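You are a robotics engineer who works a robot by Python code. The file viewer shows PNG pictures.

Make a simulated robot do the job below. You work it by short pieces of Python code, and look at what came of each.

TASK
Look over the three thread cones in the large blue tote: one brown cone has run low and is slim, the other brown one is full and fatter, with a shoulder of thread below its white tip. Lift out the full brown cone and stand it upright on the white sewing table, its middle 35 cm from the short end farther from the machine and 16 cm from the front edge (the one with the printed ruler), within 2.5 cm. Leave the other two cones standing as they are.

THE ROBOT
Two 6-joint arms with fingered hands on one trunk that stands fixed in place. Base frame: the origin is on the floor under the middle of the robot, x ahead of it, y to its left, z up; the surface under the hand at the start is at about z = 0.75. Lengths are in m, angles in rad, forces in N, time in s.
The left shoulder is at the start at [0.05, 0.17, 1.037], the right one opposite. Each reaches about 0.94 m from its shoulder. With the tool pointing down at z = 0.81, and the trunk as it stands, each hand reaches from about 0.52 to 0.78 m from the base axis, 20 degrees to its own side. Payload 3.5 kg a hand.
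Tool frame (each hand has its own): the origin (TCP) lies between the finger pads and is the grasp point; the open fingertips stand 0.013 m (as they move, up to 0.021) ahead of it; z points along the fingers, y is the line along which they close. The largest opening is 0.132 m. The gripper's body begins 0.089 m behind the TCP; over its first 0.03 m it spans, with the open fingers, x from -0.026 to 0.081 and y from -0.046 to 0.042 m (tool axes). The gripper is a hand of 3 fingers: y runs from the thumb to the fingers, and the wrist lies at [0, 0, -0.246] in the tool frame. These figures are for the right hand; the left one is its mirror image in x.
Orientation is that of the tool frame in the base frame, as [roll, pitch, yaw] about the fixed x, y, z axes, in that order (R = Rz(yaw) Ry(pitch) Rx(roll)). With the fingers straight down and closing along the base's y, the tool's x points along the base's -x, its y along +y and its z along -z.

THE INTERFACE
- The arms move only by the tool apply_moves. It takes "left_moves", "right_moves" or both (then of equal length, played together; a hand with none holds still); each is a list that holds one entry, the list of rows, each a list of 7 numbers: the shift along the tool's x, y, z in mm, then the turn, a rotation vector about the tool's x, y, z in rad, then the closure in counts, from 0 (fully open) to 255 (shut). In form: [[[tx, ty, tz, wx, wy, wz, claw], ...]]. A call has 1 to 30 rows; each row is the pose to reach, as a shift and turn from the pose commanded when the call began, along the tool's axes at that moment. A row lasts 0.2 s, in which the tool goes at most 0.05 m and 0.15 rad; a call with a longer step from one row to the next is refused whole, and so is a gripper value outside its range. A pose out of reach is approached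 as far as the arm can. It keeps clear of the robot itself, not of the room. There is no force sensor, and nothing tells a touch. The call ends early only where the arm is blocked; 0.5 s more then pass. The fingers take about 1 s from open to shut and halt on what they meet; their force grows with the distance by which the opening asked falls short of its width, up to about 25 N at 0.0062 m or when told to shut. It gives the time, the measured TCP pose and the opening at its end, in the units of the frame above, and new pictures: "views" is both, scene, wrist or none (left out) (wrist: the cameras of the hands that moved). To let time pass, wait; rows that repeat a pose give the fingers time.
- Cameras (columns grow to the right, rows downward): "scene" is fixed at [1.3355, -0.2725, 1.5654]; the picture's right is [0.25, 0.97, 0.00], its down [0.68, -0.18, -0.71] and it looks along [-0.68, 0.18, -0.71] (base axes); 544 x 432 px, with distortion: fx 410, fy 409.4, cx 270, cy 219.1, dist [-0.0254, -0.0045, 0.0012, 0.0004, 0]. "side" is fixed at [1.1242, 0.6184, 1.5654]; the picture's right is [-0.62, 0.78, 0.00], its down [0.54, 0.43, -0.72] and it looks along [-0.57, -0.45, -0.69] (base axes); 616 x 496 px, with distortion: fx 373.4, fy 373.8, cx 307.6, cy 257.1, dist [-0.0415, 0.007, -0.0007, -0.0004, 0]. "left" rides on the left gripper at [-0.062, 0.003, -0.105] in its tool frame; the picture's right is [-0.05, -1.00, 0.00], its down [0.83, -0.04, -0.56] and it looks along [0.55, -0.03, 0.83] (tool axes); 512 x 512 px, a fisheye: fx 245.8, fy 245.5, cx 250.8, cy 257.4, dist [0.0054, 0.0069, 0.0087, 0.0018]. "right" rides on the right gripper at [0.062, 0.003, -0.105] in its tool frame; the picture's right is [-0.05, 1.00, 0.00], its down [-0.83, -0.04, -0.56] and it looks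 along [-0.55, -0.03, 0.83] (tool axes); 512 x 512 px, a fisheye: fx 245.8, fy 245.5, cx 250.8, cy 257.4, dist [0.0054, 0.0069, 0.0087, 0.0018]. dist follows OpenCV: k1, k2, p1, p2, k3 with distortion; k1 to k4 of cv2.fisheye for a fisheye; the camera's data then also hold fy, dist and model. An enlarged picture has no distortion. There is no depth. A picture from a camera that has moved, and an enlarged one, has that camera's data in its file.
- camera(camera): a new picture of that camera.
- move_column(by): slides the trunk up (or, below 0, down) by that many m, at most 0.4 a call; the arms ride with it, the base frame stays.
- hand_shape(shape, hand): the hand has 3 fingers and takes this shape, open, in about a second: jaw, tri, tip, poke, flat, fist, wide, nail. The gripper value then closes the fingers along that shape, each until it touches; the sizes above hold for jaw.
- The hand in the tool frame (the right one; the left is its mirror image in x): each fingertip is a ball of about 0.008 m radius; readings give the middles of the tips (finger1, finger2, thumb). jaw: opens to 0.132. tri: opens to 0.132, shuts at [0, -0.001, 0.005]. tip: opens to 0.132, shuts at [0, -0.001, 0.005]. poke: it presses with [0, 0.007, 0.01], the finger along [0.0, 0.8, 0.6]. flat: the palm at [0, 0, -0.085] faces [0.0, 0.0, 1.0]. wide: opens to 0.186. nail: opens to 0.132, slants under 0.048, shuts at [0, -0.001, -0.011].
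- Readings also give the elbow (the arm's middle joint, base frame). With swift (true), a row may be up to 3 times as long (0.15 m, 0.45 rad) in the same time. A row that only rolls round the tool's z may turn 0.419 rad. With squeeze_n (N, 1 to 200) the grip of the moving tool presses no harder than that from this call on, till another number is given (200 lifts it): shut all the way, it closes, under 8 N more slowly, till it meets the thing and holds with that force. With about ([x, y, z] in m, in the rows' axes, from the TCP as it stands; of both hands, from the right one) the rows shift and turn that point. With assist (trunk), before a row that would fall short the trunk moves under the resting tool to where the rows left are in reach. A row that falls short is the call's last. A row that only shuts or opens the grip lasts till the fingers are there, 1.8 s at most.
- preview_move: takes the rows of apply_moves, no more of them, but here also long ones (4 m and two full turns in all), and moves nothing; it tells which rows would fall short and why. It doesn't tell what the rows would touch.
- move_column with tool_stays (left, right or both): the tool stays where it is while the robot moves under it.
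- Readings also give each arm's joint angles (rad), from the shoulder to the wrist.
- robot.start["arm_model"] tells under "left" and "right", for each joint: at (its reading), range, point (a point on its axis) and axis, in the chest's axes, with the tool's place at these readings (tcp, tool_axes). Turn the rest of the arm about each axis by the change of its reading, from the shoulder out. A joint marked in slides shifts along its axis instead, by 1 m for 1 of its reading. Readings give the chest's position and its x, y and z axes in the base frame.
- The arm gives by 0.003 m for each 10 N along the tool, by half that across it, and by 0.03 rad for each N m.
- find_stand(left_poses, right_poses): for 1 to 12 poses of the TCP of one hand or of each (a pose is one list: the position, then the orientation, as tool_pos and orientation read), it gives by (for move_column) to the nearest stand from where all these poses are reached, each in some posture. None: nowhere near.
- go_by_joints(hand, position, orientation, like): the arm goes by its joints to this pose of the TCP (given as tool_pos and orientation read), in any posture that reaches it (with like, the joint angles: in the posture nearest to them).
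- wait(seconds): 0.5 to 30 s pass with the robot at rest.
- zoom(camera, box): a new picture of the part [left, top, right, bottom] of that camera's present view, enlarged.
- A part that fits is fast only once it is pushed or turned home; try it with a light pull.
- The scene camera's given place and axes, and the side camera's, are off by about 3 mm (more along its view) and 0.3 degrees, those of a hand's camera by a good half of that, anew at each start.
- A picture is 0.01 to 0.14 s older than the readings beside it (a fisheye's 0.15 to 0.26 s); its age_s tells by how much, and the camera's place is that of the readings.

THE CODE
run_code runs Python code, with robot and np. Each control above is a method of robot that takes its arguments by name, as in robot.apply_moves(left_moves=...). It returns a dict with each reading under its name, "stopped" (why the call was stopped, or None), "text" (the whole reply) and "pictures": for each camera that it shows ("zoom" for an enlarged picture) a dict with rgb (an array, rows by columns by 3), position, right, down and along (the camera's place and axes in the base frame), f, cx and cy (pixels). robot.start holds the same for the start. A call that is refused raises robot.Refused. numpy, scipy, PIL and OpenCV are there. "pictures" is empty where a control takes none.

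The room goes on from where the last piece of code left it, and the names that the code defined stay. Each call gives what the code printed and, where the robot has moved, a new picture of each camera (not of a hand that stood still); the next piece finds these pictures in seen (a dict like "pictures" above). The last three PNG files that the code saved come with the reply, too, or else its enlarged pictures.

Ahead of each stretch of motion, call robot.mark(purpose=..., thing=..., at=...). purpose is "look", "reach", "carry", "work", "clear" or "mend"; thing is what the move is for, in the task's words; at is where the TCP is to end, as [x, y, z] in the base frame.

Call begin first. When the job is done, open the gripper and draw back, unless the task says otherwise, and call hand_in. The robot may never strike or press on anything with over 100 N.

Request:
begin()

```text
The code runs in /workdir/runs/start0.
time_s: 0.0
left_tool_pos: [0.3465, 0.6222, 1.039]
left_orientation: [3.142, 0.0, 3.141]
left_finger_gap: 0.1321
left_shape: jaw
left_fingertips: [[-0.0119, 0.0737, 0.005], [0.0117, 0.0744, 0.005], [0.0004, -0.0752, 0.0039]]
left_joint angles: [0.99, 2.004, 0.0, 0.175, 0.0, -2.004, 0.581]
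left_elbow: [0.297, 0.5449, 1.2433]
right_tool_pos: [0.6537, -0.1415, 0.9806]
right_orientation: [-3.141, 0.0, 3.141]
right_finger_gap: 0.1318
right_shape: jaw
right_fingertips: [[0.0124, 0.0742, 0.0049], [-0.0119, 0.0735, 0.0053], [-0.0004, -0.0746, 0.0044]]
right_joint angles: [-0.044, 1.878, 0.0, 0.215, 0.0, -1.878, -1.527]
right_elbow: [0.5576, -0.1504, 1.1954]
trunk travel left (down, up): [-0.522, 0.188]
chest position: [-0.0004, 0.0008, 1.0361]
chest axes: [[1.0, 0.0002, 0.0], [-0.0002, 1.0, -0.0006], [0.0, 0.0006, 1.0]]
at 0 s; pictures: scene, right, left, side
```

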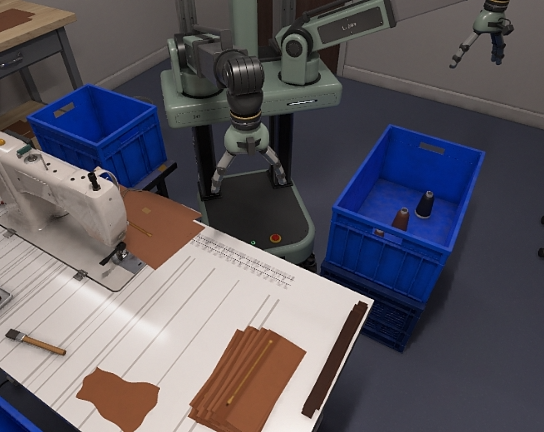

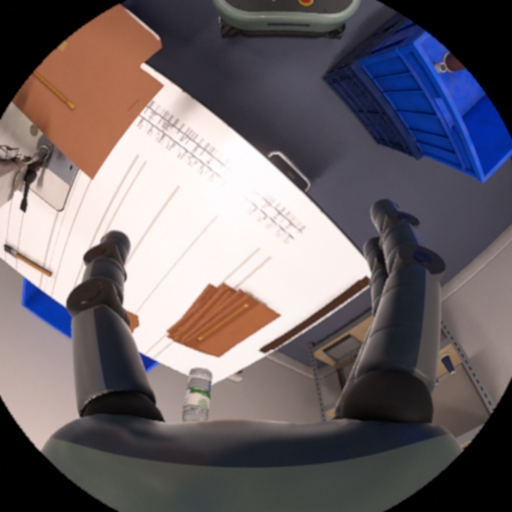

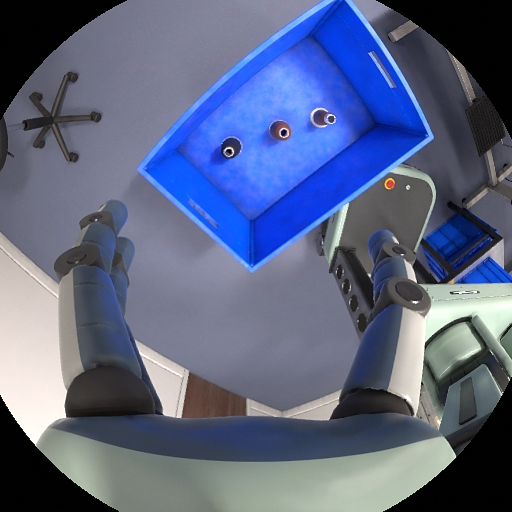

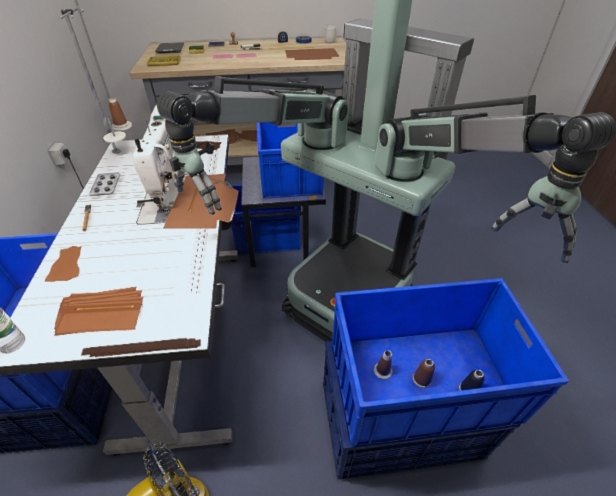

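```python
import numpy as np, cv2
from PIL import Image
S=robot.start
print(S.keys())
for k,p in S['pictures'].items():
    print(k,{a:b for a,b in p.items() if a!='rgb'})
print(S['arm_model'])
z1=robot.zoom(camera='side',box=[360,330,500,430])
z2=robot.zoom(camera='left',box=[205,85,355,185])
z3=robot.zoom(camera='scene',box=[355,175,455,255])
for i,z in enumerate([z1,z2,z3]):
    p=z['pictures']['zoom']; print(p['rgb'].shape,{a:b for a,b in p.items() if a!='rgb'})
```

```text
dict_keys(['stopped', 'text', 'time_s', 'left_tool_pos', 'left_orientation', 'left_finger_gap', 'left_shape', 'left_fingertips', 'left_joint angles', 'left_elbow', 'right_tool_pos', 'right_orientation', 'right_finger_gap', 'right_shape', 'right_fingertips', 'right_joint angles', 'right_elbow', 'trunk travel left (down, up)', 'chest position', 'chest axes', 'pictures', 'arm_model'])
scene {'position': array([ 1.3355, -0.2725,  1.5654]), 'right': array([0.2529, 0.9675, 0.    ]), 'down': array([ 0.6849, -0.1791, -0.7063]), 'along': array([-0.6834,  0.1787, -0.7079]), 'f': 410.0, 'cx': 270.0, 'cy': 219.1, 'fy': 409.4, 'dist': array([-0.0254, -0.0045,  0.0012,  0.0004,  0.    ]), 'model': 'radial', 'age_s': 0.039}
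right {'position': array([ 0.5912, -0.1393,  1.0863]), 'right': array([ 0.0529,  0.9986, -0.0016]), 'down': array([ 0.831 , -0.0432,  0.5546]), 'along': array([ 0.5538, -0.0307, -0.8321]), 'f': 245.8, 'cx': 250.8, 'cy': 257.4, 'fy': 245.5, 'dist': array([0.0054, 0.0069, 0.0087, 0.0018]), 'model': 'fisheye', 'age_s': 0.24}
left {'position': array([0.4078, 0.6262, 1.1417]), 'right': array([ 0.0524, -0.9986,  0.0013]), 'down': array([-0.8295, -0.0427,  0.5569]), 'along': array([-0.5561, -0.0303, -0.8306]), 'f': 245.8, 'cx': 250.8, 'cy': 257.4, 'fy': 245.5, 'dist': array([0.0054, 0.0069, 0.0087, 0.0018]), 'model': 'fisheye', 'age_s': 0.239}
side {'position': array([1.1242, 0.6184, 1.5654]), 'right': array([-0.6231,  0.7821,  0.    ]), 'down': array([ 0.5399,  0.4302, -0.7235]), 'along': array([-0.5658, -0.4508, -0.6904]), 'f': 373.4, 'cx': 307.6, 'cy': 257.1, 'fy': 373.8, 'dist': array([-0.0415,  0.007 , -0.0007, -0.0004,  0.    ]), 'model': 'radial', 'age_s': 0.089}
{'left': {'at': [0.9903, 2.00311, 0.0, 0.17401, 0.0, -2.00311, 0.5805], 'range': [[-1.8675, 1.8675], [0.66323, 2.40855], [0.0, 0.0], [0.0, 0.27925], [-2.86234, 2.86234], [-2.00713, 2.00713], [-3.00197, 3.00197]], 'point': [[0.05, 0.1695, -0.1292], [0.05, 0.1694, 0.0008], [0.1993, 0.3971, 0.1266], [0.296, 0.5444, 0.208], [0.296, 0.5444, 0.208], [0.3458, 0.6203, 0.25], [0.3458, 0.6204, 0.185]], 'axis': [[0.0, -0.0006, 1.0], [0.8362, -0.5484, -0.0003], [0.0, 0.0, 0.0], [0.4979, 0.759, 0.4195], [-0.4979, -0.759, -0.4195], [0.8362, -0.5484, -0.0003], [0.0, -0.0006, 1.0]], 'slides': [False, False, False, True, False, False, False], 'tcp': [0.3458, 0.6205, 0.0036], 'tool_axes': [[-1.0, 0.0, 0.0], [0.0, 1.0, 0.0006], [0.0, 0.0006, -1.0]]}, 'right': {'at': [-0.04398, 1.87797, 0.0, 0.2138, 0.0, -1.87797, -1.52699], 'range':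 [[-1.8675, 1.8675], [0.66323, 2.40855], [0.0, 0.0], [0.0, 0.27925], [-2.86234, 2.86234], [-2.00713, 2.00713], [-3.00197, 3.00197]], 'point': [[0.05, -0.1705, -0.1294], [0.05, -0.1706, 0.0006], [0.3356, -0.1581, 0.0913], [0.5584, -0.1483, 0.162], [0.5584, -0.1483, 0.162], [0.6536, -0.1441, 0.1923], [0.6536, -0.1441, 0.1273]], 'axis': [[0.0, 0.0006, -1.0], [0.0439, -0.999, -0.0006], [0.0, 0.0, 0.0], [0.9523, 0.0417, 0.3024], [0.9523, 0.0417, 0.3024], [0.0439, -0.999, -0.0005], [0.0001, 0.0005, -1.0]], 'slides': [False, False, False, True, False, False, False], 'tcp': [0.6536, -0.144, -0.0541], 'tool_axes': [[-1.0, -0.0002, -0.0001], [-0.0002, 1.0, 0.0005], [0.0001, 0.0005, -1.0]]}}
(500, 616, 3) {'position': array([1.1242, 0.6184, 1.5654]), 'right': array([-0.6231,  0.7821,  0.    ]), 'down': array([ 0.5399,  0.4302, -0.7235]), 'along': array([-0.5658, -0.4508, -0.6904]), 'f': 1598.3, 'cx': -225.0, 'cy': -283.6, 'age_s': 0.089}
(512, 512, 3) {'position': array([0.4078, 0.6262, 1.1417]), 'right': array([ 0.0524, -0.9986,  0.0013]), 'down': array([-0.8295, -0.0427,  0.5569]), 'along': array([-0.5561, -0.0303, -0.8306]), 'f': 663.4, 'cx': 149.6, 'cy': 657.0, 'age_s': 0.239}
(435, 544, 3) {'position': array([ 1.3355, -0.2725,  1.5654]), 'right': array([0.2529, 0.9675, 0.    ]), 'down': array([ 0.6849, -0.1791, -0.7063]), 'along': array([-0.6834,  0.1787, -0.7079]), 'f': 2208.6, 'cx': -458.3, 'cy': 240.4, 'age_s': 0.039}
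at 0 s; pictures: 002_zoom.png, 003_zoom.png, 004_zoom.png
```

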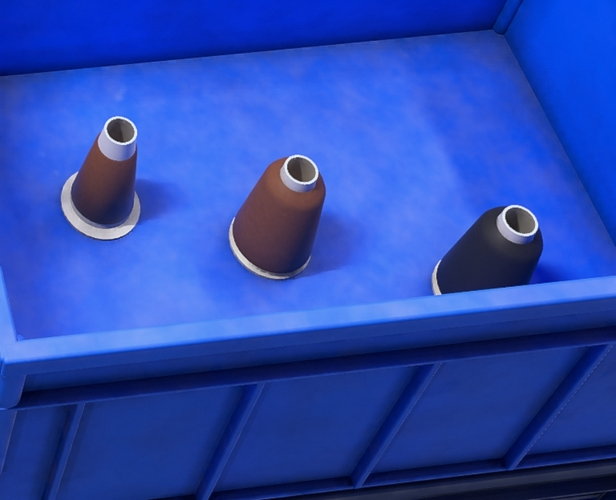

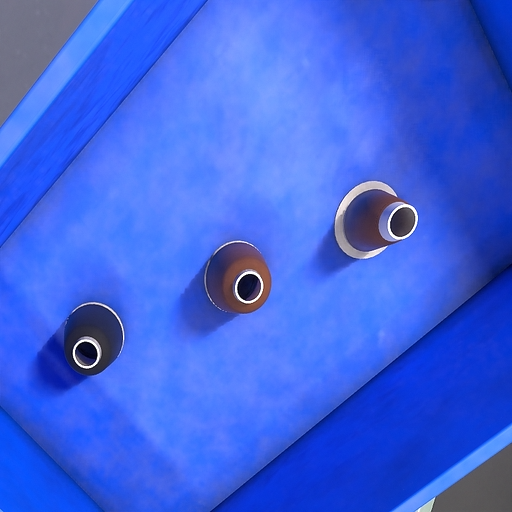

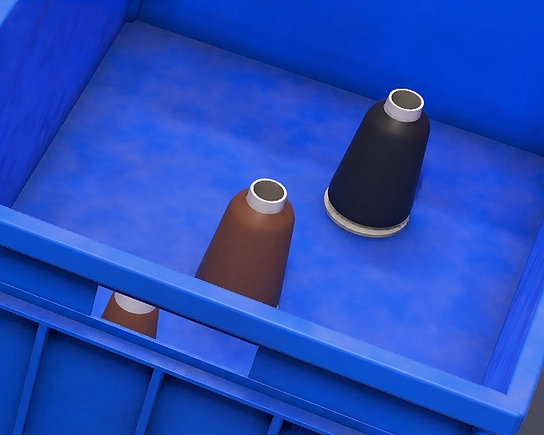

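```python
def ray(p,u,v):
    fy=p.get('fy',p['f'])
    K=np.array([[p['f'],0,p['cx']],[0,fy,p['cy']],[0,0,1]],float)
    pt=np.array([[[u,v]]],float)
    if 'dist' in p and p.get('model')=='fisheye':
        x,y=cv2.fisheye.undistortPoints(pt,K,np.array(p['dist'],float))[0,0]
    elif 'dist' in p:
        x,y=cv2.undistortPoints(pt,K,np.array(p['dist'],float))[0,0]
    else:
        x,y=(u-p['cx'])/p['f'],(v-p['cy'])/fy
    d=x*np.array(p['right'])+y*np.array(p['down'])+np.array(p['along'])
    return np.array(p['position'],float),d/np.linalg.norm(d)
def proj(p,P):
    P=np.atleast_2d(P).astype(float)-np.array(p['position'])
    C=np.stack([P@p['right'],P@p['down'],P@p['along']],1)
    fy=p.get('fy',p['f'])
    K=np.array([[p['f'],0,p['cx']],[0,fy,p['cy']],[0,0,1]],float)
    if p.get('model')=='fisheye':
        return cv2.fisheye.projectPoints(C[None],np.zeros(3),np.zeros(3),K,np.array(p['dist'],float))[0].reshape(-1,2)
    return cv2.projectPoints(C,np.zeros(3),np.zeros(3),K,np.array(p.get('dist',np.zeros(5)),float))[0].reshape(-1,2)
def tri(rs):
    A=np.zeros((3,3));b=np.zeros(3)
    for o,d in rs:
        M=np.eye(3)-np.outer(d,d);A+=M;b+=M@o
    X=np.linalg.solve(A,b)
    return X,[round(float(np.linalg.norm(np.cross(X-o,d))),4) for o,d in rs]
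def onz(r,z):
    o,d=r;return o+d*(z-o[2])/d[2]
np.set_printoptions(precision=4,suppress=True)
Z1,Z2,Z3=[z['pictures']['zoom'] for z in (z1,z2,z3)]
print('full tip',tri([ray(Z1,301,169),ray(Z2,248.5,287),ray(Z3,268,190)]))
print('black tip',tri([ray(Z1,519,220),ray(Z2,86.5,353),ray(Z3,405.5,99)]))
print('slim tip',tri([ray(Z1,120.5,130.5),ray(Z2,402,221)]))
print('slim base',tri([ray(Z1,101,205),ray(Z2,370,220)]))
print('full base',tri([ray(Z1,270.5,243),ray(Z2,235,276)]))
print('black base',tri([ray(Z3,367,207),ray(Z2,94,333)]))
P0=S['pictures']
print('tote corners')
for a,b,c in [((333,208),(336,292),(432,137)),((389,125),(502,279),(252,270)),((485,152),(568,381),(139,168)),((451,251),(362,409),None)]:
    rs=[ray(P0['scene'],*a),ray(P0['side'],*b)]
    if c: rs.append(ray(P0['left'],*c))
    print(tri(rs))
za=robot.zoom(camera='scene',box=[170,190,400,432])
zb=robot.zoom(camera='side',box=[0,200,250,400])
zc=robot.zoom(camera='right',box=[120,50,400,390])
ZA,ZB,ZC=[z['pictures']['zoom'] for z in (za,zb,zc)]
```

```text
full tip (array([0.355 , 0.5303, 0.457 ]), [0.0035, 0.003, 0.0051])
black tip (array([0.2927, 0.6772, 0.4584]), [0.004, 0.0023, 0.0055])
slim tip (array([0.4127, 0.4037, 0.4504]), [0.0016, 0.0016])
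slim base (array([0.4131, 0.4026, 0.3377]), [0.0007, 0.0007])
full base (array([0.3568, 0.5314, 0.3385]), [0.001, 0.001])
black base (array([0.2935, 0.6768, 0.3497]), [0.0039, 0.0039])
tote corners
(array([0.4253, 0.1847, 0.6188]), [0.0011, 0.0047, 0.0058])
(array([0.0102, 0.6   , 0.6181]), [0.0067, 0.0015, 0.0058])
(array([0.2878, 0.8715, 0.6247]), [0.0058, 0.005, 0.0022])
(array([0.6997, 0.4637, 0.6186]), [0.0058, 0.0058])
at 0 s; pictures: 005_zoom.png, 006_zoom.png, 007_zoom.png
```

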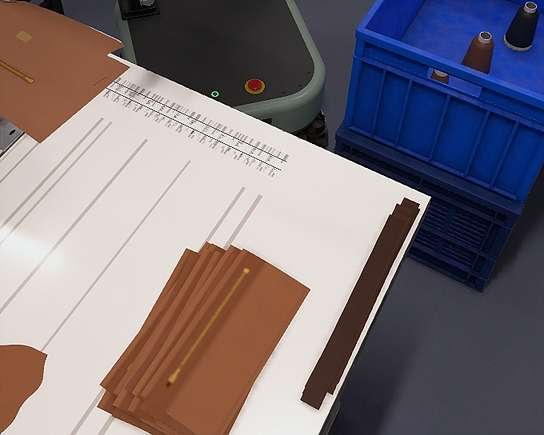

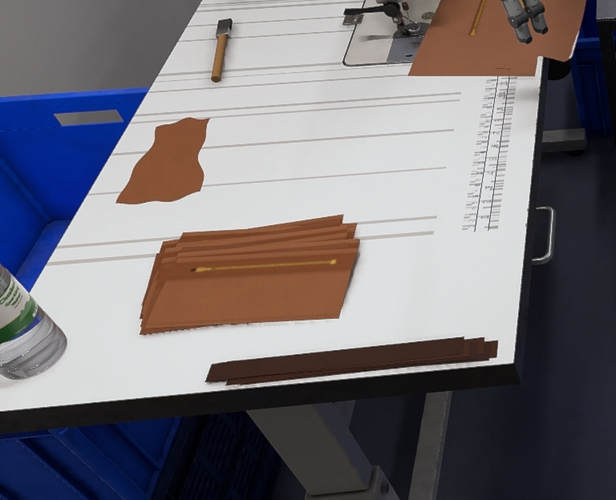

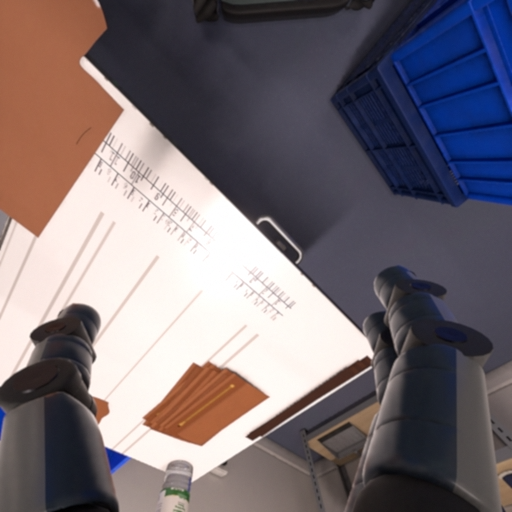

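```python
print('corner',tri([ray(ZA,431,196.5),ray(ZB,514,362)]))
print('line end a',tri([ray(ZA,262,195),ray(ZB,434,232)]))
print('line end b',tri([ray(ZA,244,188),ray(ZB,437,217)]))
print('line end c',tri([ray(ZA,189,161),ray(ZB,446,167)]))
print('line end d',tri([ray(ZA,146,140),ray(ZB,454,130)]))
print('line end c3',tri([ray(ZA,189,161),ray(ZB,446,167),ray(ZC,201,291)]))
print('line end d3',tri([ray(ZA,146,140),ray(ZB,454,130),ray(ZC,158,256)]))
def topdown(p,z=0.75,x0=0.3,x1=1.4,y0=-0.7,y1=0.3,res=0.00125):
    xs=np.arange(x1,x0,-res);ys=np.arange(y1,y0,-res)
    X,Y=np.meshgrid(xs,ys,indexing='ij')
    P=np.stack([X.ravel(),Y.ravel(),np.full(X.size,z)],1)
    uv=proj(p,P).astype(np.float32).reshape(X.shape+(2,))
    im=cv2.remap(np.ascontiguousarray(p['rgb']),uv[...,0],uv[...,1],cv2.INTER_CUBIC)
    for x in np.arange(x0,x1,0.1):
        r=int(round((x1-x)/res));cv2.line(im,(0,r),(im.shape[1],r),(0,255,0),1);cv2.putText(im,'%.1f'%x,(2,r-2),0,0.4,(255,0,0))
    for y in np.arange(y0,y1,0.1):
        c=int(round((y1-y)/res));cv2.line(im,(c,0),(c,im.shape[0]),(0,255,0),1);cv2.putText(im,'%.1f'%y,(c+2,12),0,0.4,(255,0,0))
    return im
Image.fromarray(topdown(P0['scene'])).save('td_scene.png')
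Image.fromarray(topdown(P0['side'])).save('td_side.png')
```

```text
corner (array([0.8754, 0.0995, 0.7563]), [0.0015, 0.0015])
line end a (array([ 0.8175, -0.1137,  0.7573]), [0.001, 0.001])
line end b (array([ 0.7992, -0.1332,  0.7546]), [0.001, 0.001])
line end c (array([ 0.7385, -0.1947,  0.7552]), [0.0012, 0.0012])
line end d (array([ 0.6869, -0.2456,  0.7538]), [0.0013, 0.0013])
line end c3 (array([ 0.7371, -0.1963,  0.7534]), [0.0019, 0.0017, 0.0017])
line end d3 (array([ 0.6856, -0.2466,  0.7525]), [0.0014, 0.0018, 0.0011])
at 0 s; pictures: td_scene.png, td_side.png
```

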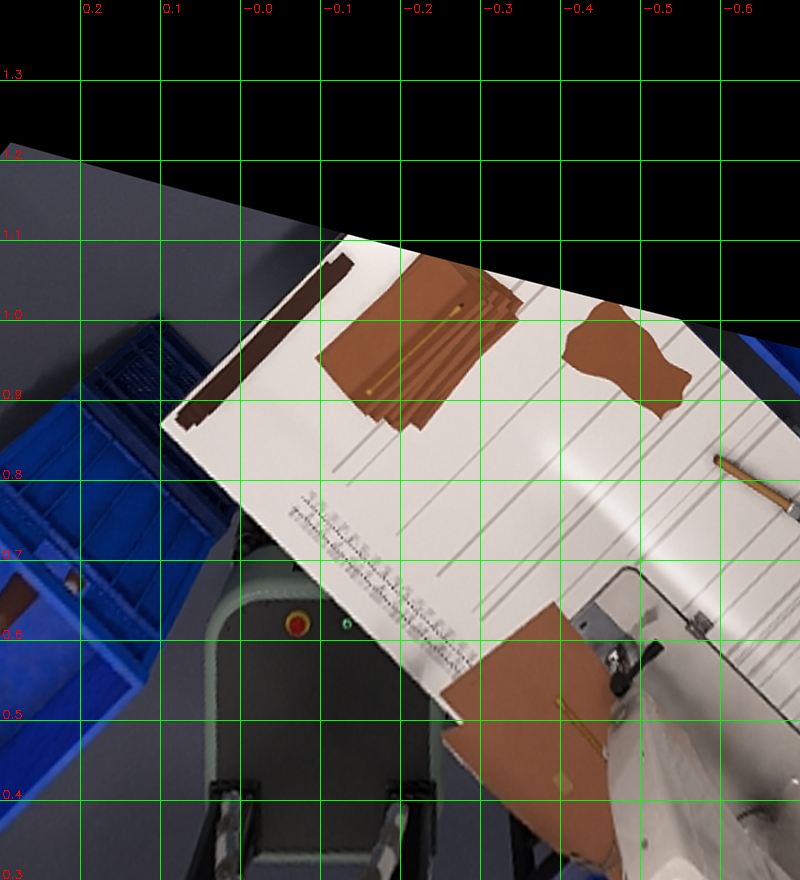

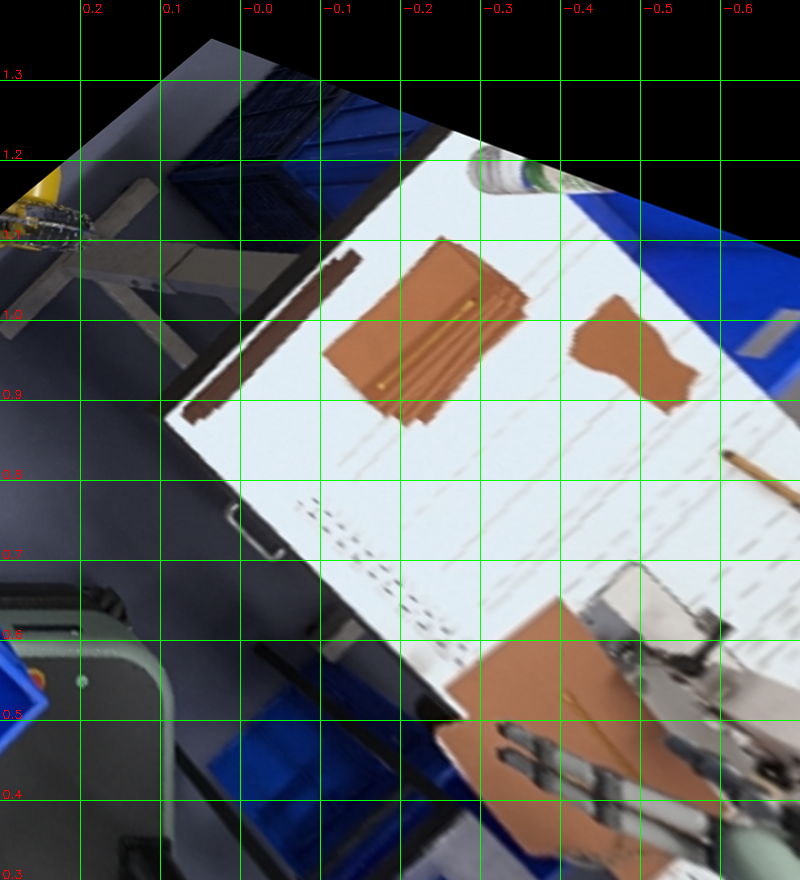

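```python
from scipy.spatial.transform import Rotation as Rot
from scipy.optimize import least_squares
# table edges from enlarged pictures
for zt in (0.75,0.755):
    print('zt',zt)
    for name,p,front,short in [('scene',ZA,[(431,196.5),(110,55)],[(431,196.5),(319,434)]),('side',ZB,[(514,362),(538,82)],[(514,362),(0,410)])]:
        F=[onz(ray(p,*q),zt) for q in front];Sx=[onz(ray(p,*q),zt) for q in short]
        df=(F[1]-F[0]);df/=np.linalg.norm(df);ds=(Sx[1]-Sx[0]);ds/=np.linalg.norm(ds)
        print(name,F[0],np.degrees(np.arctan2(df[1],df[0])),np.degrees(np.arctan2(ds[1],ds[0])),'target',F[0]+0.35*df+0.16*ds)
    print('right cam corner',onz(ray(ZC,372,352),zt), onz(ray(ZC,82,58),zt))
for z in (0.45,0.455,0.46): print('left cam tip',onz(ray(Z2,248.5,287),z))
for z in (0.335,0.34,0.345): print('left cam base',onz(ray(Z2,235,276),z))
zd=robot.zoom(camera='side',box=[395,345,455,395]);ZD=zd['pictures']['zoom']
ze=robot.zoom(camera='left',box=[260,110,302,152]);ZE=ze['pictures']['zoom']
zf=robot.zoom(camera='scene',box=[0,70,240,310]);ZF=zf['pictures']['zoom']
```

```text
zt 0.75
scene [0.8701 0.1023 0.75  ] -134.49921733834998 -44.74006419689948 target [ 0.7384 -0.2599  0.75  ]
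side [0.875  0.0962 0.75  ] -134.5780152896509 -45.184666282026754 target [ 0.7421 -0.2666  0.75  ]
right cam corner [0.8607 0.0695 0.75  ] [ 0.5026 -0.2775  0.75  ]
zt 0.755
scene [0.8729 0.1    0.755 ] -134.49921733834998 -44.74006419689948 target [ 0.7413 -0.2622  0.755 ]
side [0.8765 0.0994 0.755 ] -134.5780152896509 -45.18466628202674 target [ 0.7436 -0.2634  0.755 ]
right cam corner [0.8567 0.0664 0.755 ] [ 0.5039 -0.2754  0.755 ]
left cam tip [0.3559 0.532  0.45  ]
left cam tip [0.3563 0.5327 0.455 ]
left cam tip [0.3566 0.5334 0.46  ]
left cam base [0.3566 0.532  0.335 ]
left cam base [0.3569 0.5326 0.34  ]
left cam base [0.3573 0.5332 0.345 ]
at 0 s; pictures: 008_zoom.png, 009_zoom.png, 010_zoom.png
```

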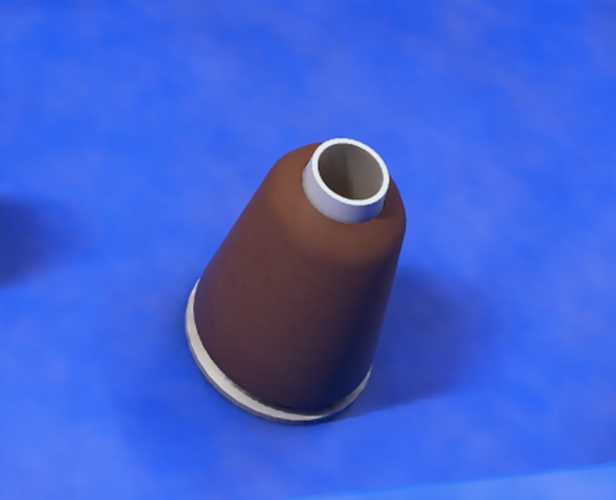

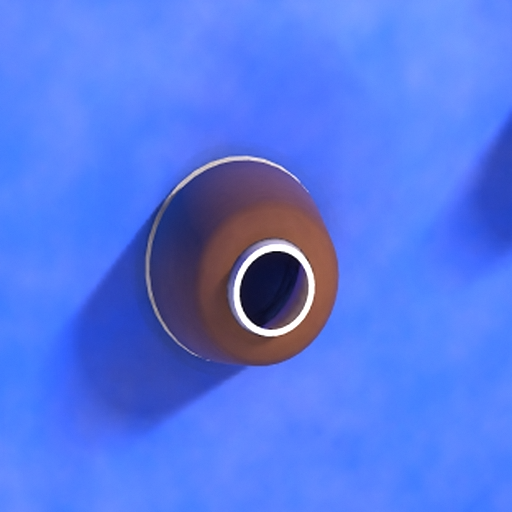

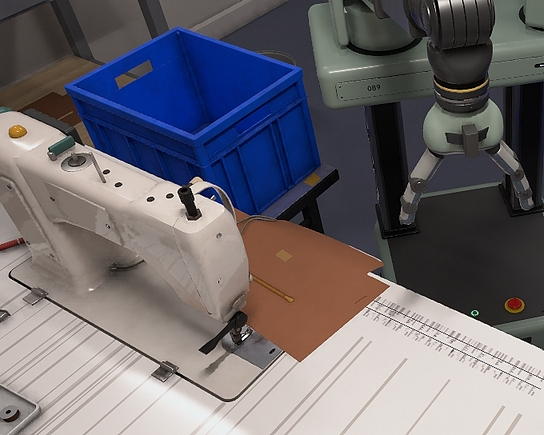

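```python
def circ(c,z,r,n=72):
    a=np.linspace(0,2*np.pi,n);return np.stack([c[0]+r*np.cos(a),c[1]+r*np.sin(a),np.full(n,z)],1)
def fitc(p,pts,z):
    Q=np.array([onz(ray(p,*q),z)[:2] for q in pts])
    r=least_squares(lambda x:np.linalg.norm(Q-x[:2],axis=1)-x[2],[*Q.mean(0),0.02]);return r.x,np.abs(r.fun).max()
topD=[(311,165),(345,138),(390,180),(355,206),(322,192),(378,150)]
baseD=[(187,322),(197,280),(210,368),(250,404),(300,419),(345,404),(370,371)]
topE=[(233,293),(274,250),(315,293),(274,336)]
baseE=[(146,260),(240,156),(180,186),(305,188),(160,318),(205,359)]
for z in (0.445,0.45,0.455,0.46): print(z,fitc(ZD,topD,z),fitc(ZE,topE,z))
for z in (0.335,0.34,0.345): print(z,fitc(ZD,baseD,z),fitc(ZE,baseE,z))
# arm model
AM=S['arm_model']
def fk(hand,q,chest=np.array([0,0,1.0361])):
    m=AM[hand];R=np.eye(3);t=np.zeros(3);pts=[]
    for i in range(7):
        ax=np.array(m['axis'][i]);pt=np.array(m['point'][i]);d=q[i]-m['at'][i]
        pts.append(R@pt+t+chest)
        if np.linalg.norm(ax)<.5: continue
        if m['slides'][i]: t=t+R@ax*d
        else:
            Ri=Rot.from_rotvec(ax*d).as_matrix();t=t+R@(pt-Ri@pt);R=R@Ri
    return R@np.array(m['tcp'])+t+chest,R@np.array(m['tool_axes']).T,pts
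def ik(hand,P,R,q0,chest=np.array([0,0,1.0361])):
    idx=[0,1,3,4,5,6]
    def f(x):
        q=np.zeros(7);q[idx]=x;p,r,_=fk(hand,q,chest)
        return np.r_[p-P,0.3*Rot.from_matrix(r.T@R).as_rotvec()]
    s=least_squares(f,np.array(q0)[idx]);q=np.zeros(7);q[idx]=s.x
    rg=np.array(AM[hand]['range']);mar=np.minimum(q-rg[:,0],rg[:,1]-q)[idx]
    return q,np.abs(s.fun).max(),mar
def Rtilt(az,t):
    a,t=np.radians(az),np.radians(t)
    z=np.array([np.sin(t)*np.cos(a),np.sin(t)*np.sin(a),-np.cos(t)]);y=np.array([-np.sin(a),np.cos(a),0])
    return np.stack([np.cross(y,z),y,z],1)
for tl in (33,36,40):
    R=Rtilt(-45,tl);q=AM['left']['at']
    print('tilt',tl)
    for P in [(0.356,0.532,0.53),(0.356,0.532,0.41),(0.356,0.532,0.75),(0.55,0.38,0.9),(0.7,0.1,0.92),(0.741,-0.262,0.9),(0.741,-0.262,0.822)]:
        q,e,m=ik('left',np.array(P),R,q);print(P,q,round(e,4),m)
print('machine top knob',tri([ray(P0['scene'],91,173),ray(P0['side'],137,140)]))
print('small tote corner',tri([ray(P0['scene'],156,107),ray(P0['side'],322,150)]), onz(ray(P0['scene'],156,107),0.8))
```

```text
0.445 (array([0.3512, 0.5293, 0.0135]), np.float64(0.0006897780665635483)) (array([0.3544, 0.5308, 0.0126]), np.float64(0.000509810602080928))
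0.45 (array([0.3546, 0.5297, 0.0134]), np.float64(0.0006866998000138909)) (array([0.3548, 0.5315, 0.0125]), np.float64(0.000506151847544354))
0.455 (array([0.3581, 0.5301, 0.0133]), np.float64(0.0006836215334700465)) (array([0.3551, 0.5322, 0.0124]), np.float64(0.0005024930929758333))
0.46 (array([0.3615, 0.5305, 0.0133]), np.float64(0.0006805432669426906)) (array([0.3555, 0.5328, 0.0123]), np.float64(0.0004988343384982677))
0.335 (array([0.3516, 0.5289, 0.033 ]), np.float64(0.0009674055860594971)) (array([0.3551, 0.5309, 0.0329]), np.float64(0.0003561027148013471))
0.34 (array([0.3548, 0.5293, 0.0329]), np.float64(0.0009634743213403768)) (array([0.3555, 0.5315, 0.0327]), np.float64(0.00035389555767101344))
0.345 (array([0.3579, 0.5296, 0.0328]), np.float64(0.0009595430568581573)) (array([0.3558, 0.532 , 0.0325]), np.float64(0.0003516884006745241))
tilt 33
(0.356, 0.532, 0.53) [ 1.1382  1.0328  0.      0.1664  0.5594 -1.2998 -0.5797] 0.0 [0.7293 0.3696 0.1128 2.303  0.7073 2.4223]
(0.356, 0.532, 0.41) [ 1.1381  0.875   0.      0.236   0.5895 -1.1673 -0.6704] 0.0 [0.7294 0.2118 0.0432 2.2728 0.8399 2.3315]
(0.356, 0.532, 0.75) [ 1.1383  1.4123  0.      0.0901  0.5376 -1.6248 -0.3816] 0.0 [0.7292 0.749  0.0901 2.3248 0.3823 2.6203]
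(0.55, 0.38, 0.9) [ 0.646   1.707   0.      0.0921  0.5707 -1.61    0.191 ] 0.0 [1.2215 0.7015 0.0921 2.2917 0.3971 2.811 ]
(0.7, 0.1, 0.92) [ 0.0458  1.7308  0.      0.1428  0.4267 -1.34    0.7241] 0.0 [1.8217 0.6777 0.1364 2.4357 0.6671 2.2779]
(0.741, -0.262, 0.9) [-0.514   1.6725  0.      0.268   0.1636 -1.1184  1.2698] 0.0 [1.3535 0.736  0.0112 2.6987 0.8887 1.7322]
(0.741, -0.262, 0.822) [-0.514   1.5589  0.      0.2645  0.1742 -1.0065  1.248 ] 0.0 [1.3535 0.8496 0.0147 2.6881 1.0007 1.754 ]
tilt 36
(0.356, 0.532, 0.53) [ 1.1578  1.0255  0.      0.1734  0.5988 -1.3323 -0.6097] 0.0 [0.7097 0.3622 0.1058 2.2636 0.6748 2.3923]
(0.356, 0.532, 0.41) [ 1.1578  0.8702  0.      0.2436  0.6267 -1.2051 -0.7031] 0.0 [0.7097 0.207  0.0356 2.2357 0.802  2.2988]
(0.356, 0.532, 0.75) [ 1.1579  1.3994  0.      0.095   0.5813 -1.6442 -0.4019] 0.0 [0.7096 0.7362 0.095  2.281  0.3629 2.6001]
(0.55, 0.38, 0.9) [ 0.6668  1.6932  0.      0.0898  0.624  -1.6008  0.1679] 0.0 [1.2007 0.7154 0.0898 2.2383 0.4063 2.834 ]
(0.7, 0.1, 0.92) [ 0.0601  1.7199  0.      0.1347  0.4743 -1.3022  0.6959] 0.0 [1.8074 0.6887 0.1347 2.388  0.705  2.3061]
(0.741, -0.262, 0.9) [-0.5097  1.6633  0.      0.2571  0.1849 -1.0602  1.255 ] 0.0 [1.3578 0.7452 0.0221 2.6774 0.9469 1.747 ]
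(0.741, -0.262, 0.822) [-0.5098  1.5479  0.      0.2544  0.1989 -0.9469  1.229 ] 0.0 [1.3577 0.8606 0.0248 2.6634 1.0602 1.773 ]
tilt 40
(0.356, 0.532, 0.53) [ 1.1825  1.0148  0.      0.1833  0.6488 -1.3769 -0.6459] 0.0 [0.685  0.3516 0.0959 2.2135 0.6302 2.356 ]
(0.356, 0.532, 0.41) [ 1.1824  0.863   0.      0.2543  0.6731 -1.257  -0.7421] 0.0 [0.6851 0.1998 0.0249 2.1893 0.7501 2.2599]
(0.356, 0.532, 0.75) [ 1.1826  1.3811  0.      0.1019  0.6384 -1.6712 -0.4268] 0.0 [0.6849 0.7179 0.1019 2.2239 0.336  2.5752]
(0.55, 0.38, 0.9) [ 0.6935  1.6728  0.      0.0872  0.6952 -1.5904  0.1362] 0.0 [1.174  0.7357 0.0872 2.1671 0.4167 2.8658]
(0.7, 0.1, 0.92) [ 0.0789  1.703   0.      0.1244  0.5413 -1.2529  0.6539] 0.0 [1.7886 0.7055 0.1244 2.3211 0.7543 2.3481]
(0.741, -0.262, 0.9) [-0.5042  1.6492  0.      0.2432  0.2168 -0.9814  1.2315] 0.0 [1.3633 0.7593 0.036  2.6455 1.0257 1.7704]
(0.741, -0.262, 0.822) [-0.5042  1.5315  0.      0.2417  0.2368 -0.8666  1.1984] 0.0 [1.3633 0.8682 0.0375 2.6256 1.1405 1.8035]
machine top knob (array([ 0.6129, -0.4597,  1.0429]), [0.0021, 0.0021])
small tote corner (array([-0.1909, -0.3402,  0.7241]), [0.0088, 0.0088]) [-0.0698 -0.3357  0.8   ]
at 0 s; pictures: none, as the robot has not moved
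```

```python
from scipy.spatial.transform import Slerp
R0=np.diag([-1.,1,-1])
cmd={'left':[np.array(S['left_tool_pos'],float),R0.copy()],'right':[np.array(S['right_tool_pos'],float),R0.copy()]}
def rows(hand,poses,claws):
    p0,r0=cmd[hand];out=[]
    for (p,r),c in zip(poses,claws):
        out.append([*map(float,1000*r0.T@(p-p0)),*map(float,Rot.from_matrix(r0.T@r).as_rotvec()),int(round(c))])
    return [out]
def ease(n,a=0.25):
    # trapezoid speed profile, n steps
    t=(np.arange(n)+.5)/n;v=np.minimum(1,np.minimum(t,1-t)/a);return np.cumsum(v)/v.sum()
def line(hand,P,R,n,a=0.25,rot_end=1.0):
    p0,r0=cmd[hand];sl=Slerp([0,1],Rot.from_matrix([r0,R]))
    return [(p0+(P-p0)*s,sl(min(1,s/rot_end)).as_matrix()) for s in ease(n,a)]
def show(r):
    for k in ['stopped','time_s','left_tool_pos','left_orientation','left_finger_gap','left_fingertips','left_joint angles','right_tool_pos','chest position']: print(k,r.get(k))
RG=Rtilt(-45,36)
cone=np.array([0.355,0.531]);zb0=0.338
G=np.array([*cone,zb0+0.062])-0.005*RG[:,2]
PRE=G+np.array([0,0,0.07])-0.05*RG[:,2]
n=16
L=line('left',PRE,RG,n,rot_end=0.9)
RP=np.array([0.40,-0.36,0.9806])
Rr=line('right',RP,R0,n)
lm=rows('left',L,np.linspace(0,50,n));rm=rows('right',Rr,[0]*n)
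print(G,PRE,np.linalg.norm(np.diff(np.array(lm[0])[:,:3],axis=0),axis=1).max())
print(robot.preview_move(left_moves=lm,right_moves=rm)['text'])
eul=list(Rot.from_matrix(RG).as_euler('xyz'))
print(robot.find_stand(left_poses=[[*G,*eul],[0.741,-0.262,0.815,*eul],[0.741,-0.262,0.9,*eul]])['text'])
```

```text
[0.3529 0.5331 0.404 ] [0.3321 0.5539 0.5145] 44.094369735031215
every row is in reach
left fingertips at the last pose, as now bent (base frame): [[0.393, 0.596, 0.518], [0.379, 0.61, 0.504], [0.28, 0.498, 0.512]]
right fingertips at the last pose, as now bent (base frame): [[0.388, -0.288, 0.977], [0.412, -0.288, 0.977], [0.4, -0.437, 0.978]]
by: None
at 0 s; pictures: scene, side
```

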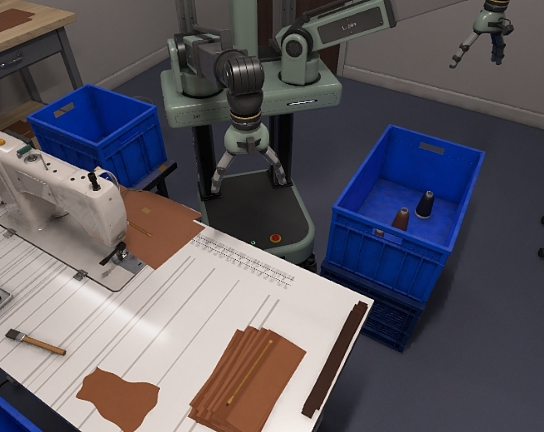

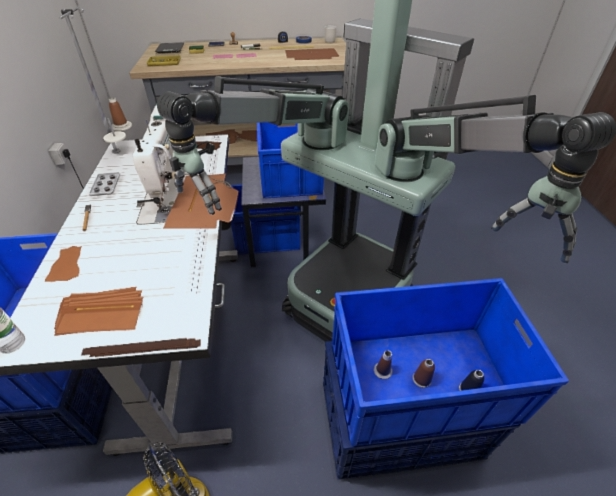

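```python
for P in [G,(0.741,-0.262,0.815),(0.741,-0.262,0.9)]:
    print(P,robot.find_stand(left_poses=[[*P,*eul]])['text'])
    print('  with right',robot.find_stand(left_poses=[[*P,*eul]],right_poses=[[*RP,np.pi,0,np.pi]])['text'])
way=[PRE,G,G+[0,0,0.35],np.array([0.55,0.38,0.9]),np.array([0.7,0.1,0.92]),np.array([0.739,-0.26,0.89]),np.array([0.739,-0.26,0.812])]
r=robot.preview_move(left_moves=rows('left',[(w,RG) for w in way],[50]*len(way)),right_moves=rows('right',[(RP,R0)]*len(way),[0]*len(way)))
print(r['text'])
```

```text
[0.3529 0.5331 0.404 ] by: -0.2
  with right by: None
(0.741, -0.262, 0.815) by: None
  with right by: None
(0.741, -0.262, 0.9) by: None
  with right by: None
every row is in reach
left fingertips at the last pose, as now bent (base frame): [[0.8, -0.218, 0.815], [0.786, -0.204, 0.801], [0.687, -0.316, 0.809]]
right fingertips at the last pose, as now bent (base frame): [[0.388, -0.288, 0.977], [0.412, -0.288, 0.977], [0.4, -0.437, 0.978]]
at 0 s; pictures: scene, side
```

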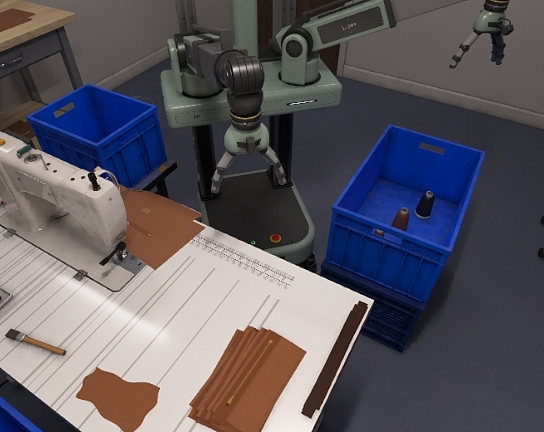

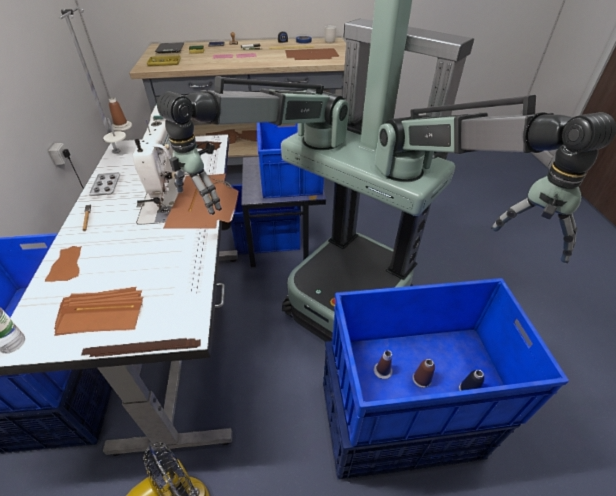

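```python
def go(Lp=None,Lc=None,Rp=None,Rc=None,**kw):
    a={}
    if Lp is not None: a['left_moves']=rows('left',Lp,Lc)
    if Rp is not None: a['right_moves']=rows('right',Rp,Rc)
    r=robot.apply_moves(**a,**kw)
    if Lp is not None: cmd['left']=[Lp[-1][0].copy(),Lp[-1][1].copy()]
    if Rp is not None: cmd['right']=[Rp[-1][0].copy(),Rp[-1][1].copy()]
    return r
robot.mark(purpose='reach',thing='the full brown cone',at=[float(x) for x in G])
r1=go(L,np.linspace(0,50,n),Rr,[0]*n)
show(r1);print(r1['text']);print(cmd['left'][0],eul)
```

```text
stopped None
time_s 4.7
left_tool_pos [0.3292, 0.5533, 0.517]
left_orientation [3.139, 0.63, 2.355]
left_finger_gap 0.1047
left_fingertips [[-0.0128, 0.0616, 0.0047], [0.012, 0.0614, 0.0046], [-0.0005, -0.0619, 0.0044]]
left_joint angles [1.22, 1.014, 0.0, 0.188, 0.579, -1.353, -0.663]
right_tool_pos [0.4001, -0.3615, 0.981]
chest position [-0.0007, 0.0005, 1.0361]
time_s: 4.7
left_tool_pos: [0.3292, 0.5533, 0.517]
left_orientation: [3.139, 0.63, 2.355]
left_finger_gap: 0.1047
left_shape: jaw
left_fingertips: [[-0.0128, 0.0616, 0.0047], [0.012, 0.0614, 0.0046], [-0.0005, -0.0619, 0.0044]]
left_joint angles: [1.22, 1.014, 0.0, 0.188, 0.579, -1.353, -0.663]
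left_elbow: [0.1949, 0.5735, 0.7702]
right_tool_pos: [0.4001, -0.3615, 0.981]
right_orientation: [-3.139, 0.01, -3.141]
right_finger_gap: 0.1318
right_shape: jaw
right_fingertips: [[0.0124, 0.0742, 0.0049], [-0.0119, 0.0735, 0.0053], [-0.0004, -0.0746, 0.0044]]
right_joint angles: [0.503, 2.016, 0.0, 0.021, 0.002, -2.007, -2.072]
right_elbow: [0.3163, -0.3166, 1.1833]
left joints allow a turn about the tool's z of: [2.269, -3.665]
right joints allow a turn about the tool's z of: [0.0, 0.0]
trunk travel left (down, up): [-0.522, 0.188]
chest position: [-0.0007, 0.0005, 1.0361]
chest axes: [[1.0, 0.0, 0.0003], [0.0, 1.0, -0.0003], [-0.0003, 0.0003, 1.0]]
[0.3321 0.5539 0.5145] [np.float64(3.141592653589793), np.float64(0.6283185307179591), np.float64(2.356194490192345)]
at 5 s; pictures: scene, right, left, side
```

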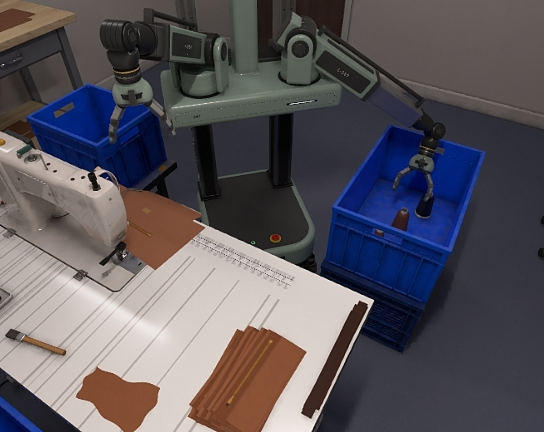

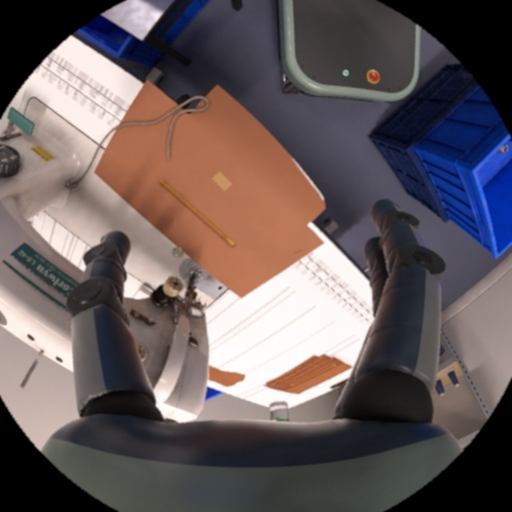

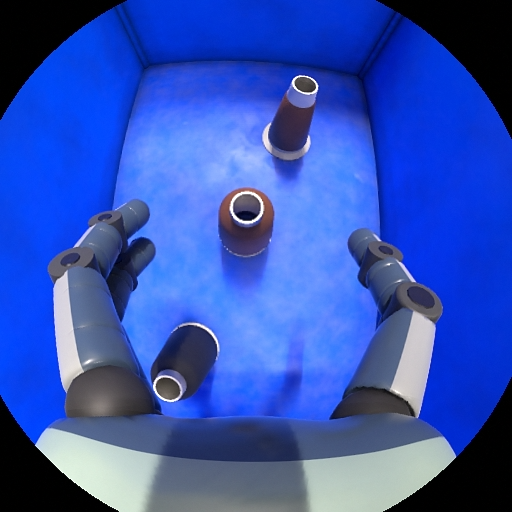

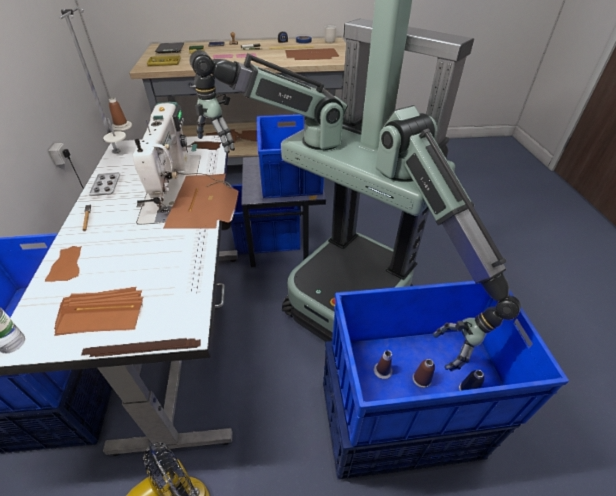

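```python
zg=robot.zoom(camera='left',box=[200,175,292,267]);ZG=zg['pictures']['zoom']
print({a:b for a,b in ZG.items() if a!='rgb'})
im=np.ascontiguousarray(ZG['rgb']).copy()
for z,r_ in [(0.451,0.0125),(0.34,0.0328),(0.426,0.022)]:
    for u,v in proj(ZG,circ(cone,z,r_)): cv2.circle(im,(int(round(u)),int(round(v))),1,(0,255,0),-1)
Image.fromarray(np.hstack([ZG['rgb'],im])).save('ov.png')
```

```text
{'position': array([0.324 , 0.5638, 0.6359]), 'right': array([-0.6775, -0.7348,  0.031 ]), 'down': array([-0.7354,  0.6763, -0.0414]), 'along': array([ 0.0095, -0.0509, -0.9987]), 'f': 1300.0, 'cx': 283.3, 'cy': 459.9, 'age_s': 0.249}
at 5 s; pictures: ov.png
```

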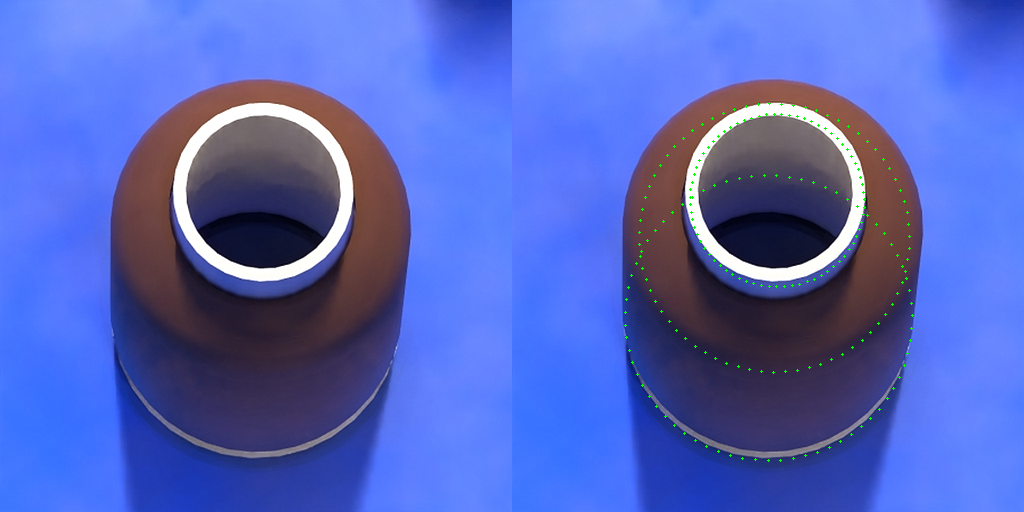

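```python
topG=[(173,192),(263,102),(354,192),(264,282)]
baseG=[(113,335),(125,378),(160,422),(262,457),(330,441),(380,390),(397,345)]
for z in (0.447,0.451,0.455,0.46): print(z,fitc(ZG,topG,z)[0],fitc(ZE,topE,z)[0])
for z in (0.335,0.34,0.345): print(z,fitc(ZG,baseG,z)[0],fitc(ZE,baseE,z)[0])
print(tri([ray(ZG,263.5,192),ray(ZE,274,293)]))
print(tri([ray(ZG,263.5,192),ray(ZE,274,293),ray(ZD,350.5,172)]))
r_=robot.camera(camera='left');print(r_['text'])
```

```text
0.447 [0.3567 0.5296 0.0133] [0.3545 0.5311 0.0126]
0.451 [0.356  0.5303 0.013 ] [0.3548 0.5316 0.0125]
0.455 [0.3553 0.5311 0.0127] [0.3551 0.5322 0.0124]
0.46 [0.3544 0.532  0.0124] [0.3555 0.5328 0.0123]
0.335 [0.356  0.5301 0.0337] [0.3551 0.5309 0.0329]
0.34 [0.3555 0.5306 0.0331] [0.3555 0.5315 0.0327]
0.345 [0.355  0.5312 0.0326] [0.3558 0.532  0.0325]
(array([0.3552, 0.5318, 0.4558]), [0.0005, 0.0005])
(array([0.3555, 0.5306, 0.4512]), [0.0005, 0.0011, 0.0008])
taken
at 5 s; pictures: none, as the robot has not moved
```

```python
cone=np.array([0.3553,0.531]);zb0=0.340
G=np.array([*cone,0.403])-0.005*RG[:,2]
cmd['left'][0]=np.array(r1['left_tool_pos'],float)
robot.mark(purpose='reach',thing='the full brown cone',at=[float(x) for x in G])
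L=line('left',G,RG,7,a=0.35)
r2=go(L,np.linspace(50,80,7))
show(r2);print(G)
```

```text
stopped None
time_s 6.5
left_tool_pos [0.3557, 0.5319, 0.4051]
left_orientation [-3.14, 0.631, 2.355]
left_finger_gap 0.0897
left_fingertips [[-0.0119, 0.0526, 0.005], [0.0127, 0.0533, 0.005], [0.0003, -0.054, 0.004]]
left_joint angles [1.159, 0.866, 0.0, 0.246, 0.628, -1.204, -0.709]
right_tool_pos [0.4, -0.3615, 0.981]
chest position [-0.0007, 0.0005, 1.0361]
[0.3532 0.5331 0.407 ]
at 6 s; pictures: scene, left, side
```

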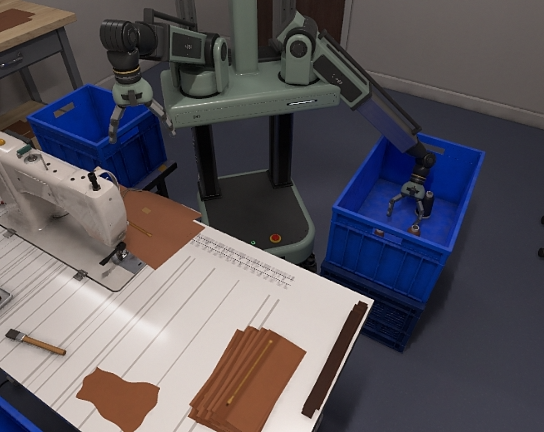

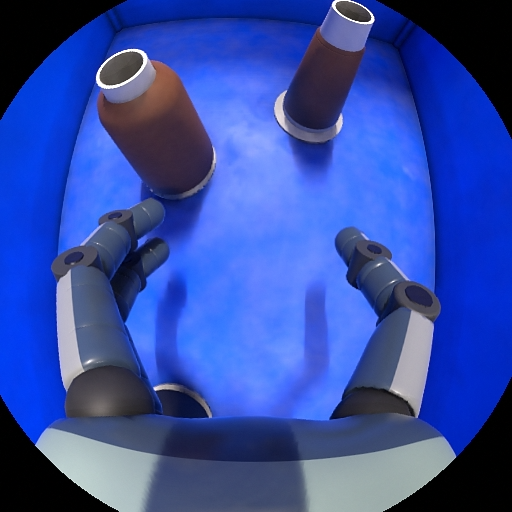

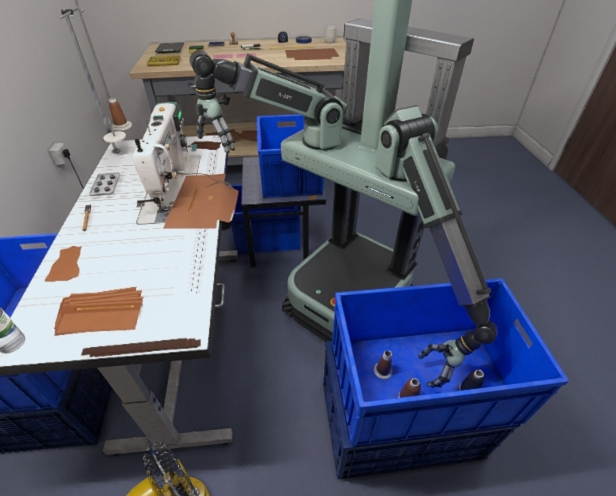

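```python
Pl=robot.camera(camera='left')['pictures']['left']
zh=robot.zoom(camera='side',box=[360,330,500,430]);ZH=zh['pictures']['zoom']
zi=robot.zoom(camera='left',box=[75,35,245,205]);ZI=zi['pictures']['zoom']
zj=robot.zoom(camera='scene',box=[355,175,455,255]);ZJ=zj['pictures']['zoom']
print(onz(ray(Pl,122,68),0.455),onz(ray(Pl,353,11),0.455),onz(ray(Pl,308,116),0.34))
```

```text
[0.443 0.527 0.455] [0.4071 0.4173 0.455 ] [0.4098 0.4113 0.34  ]
at 6 s; pictures: 029_zoom.png, 030_zoom.png, 031_zoom.png
```

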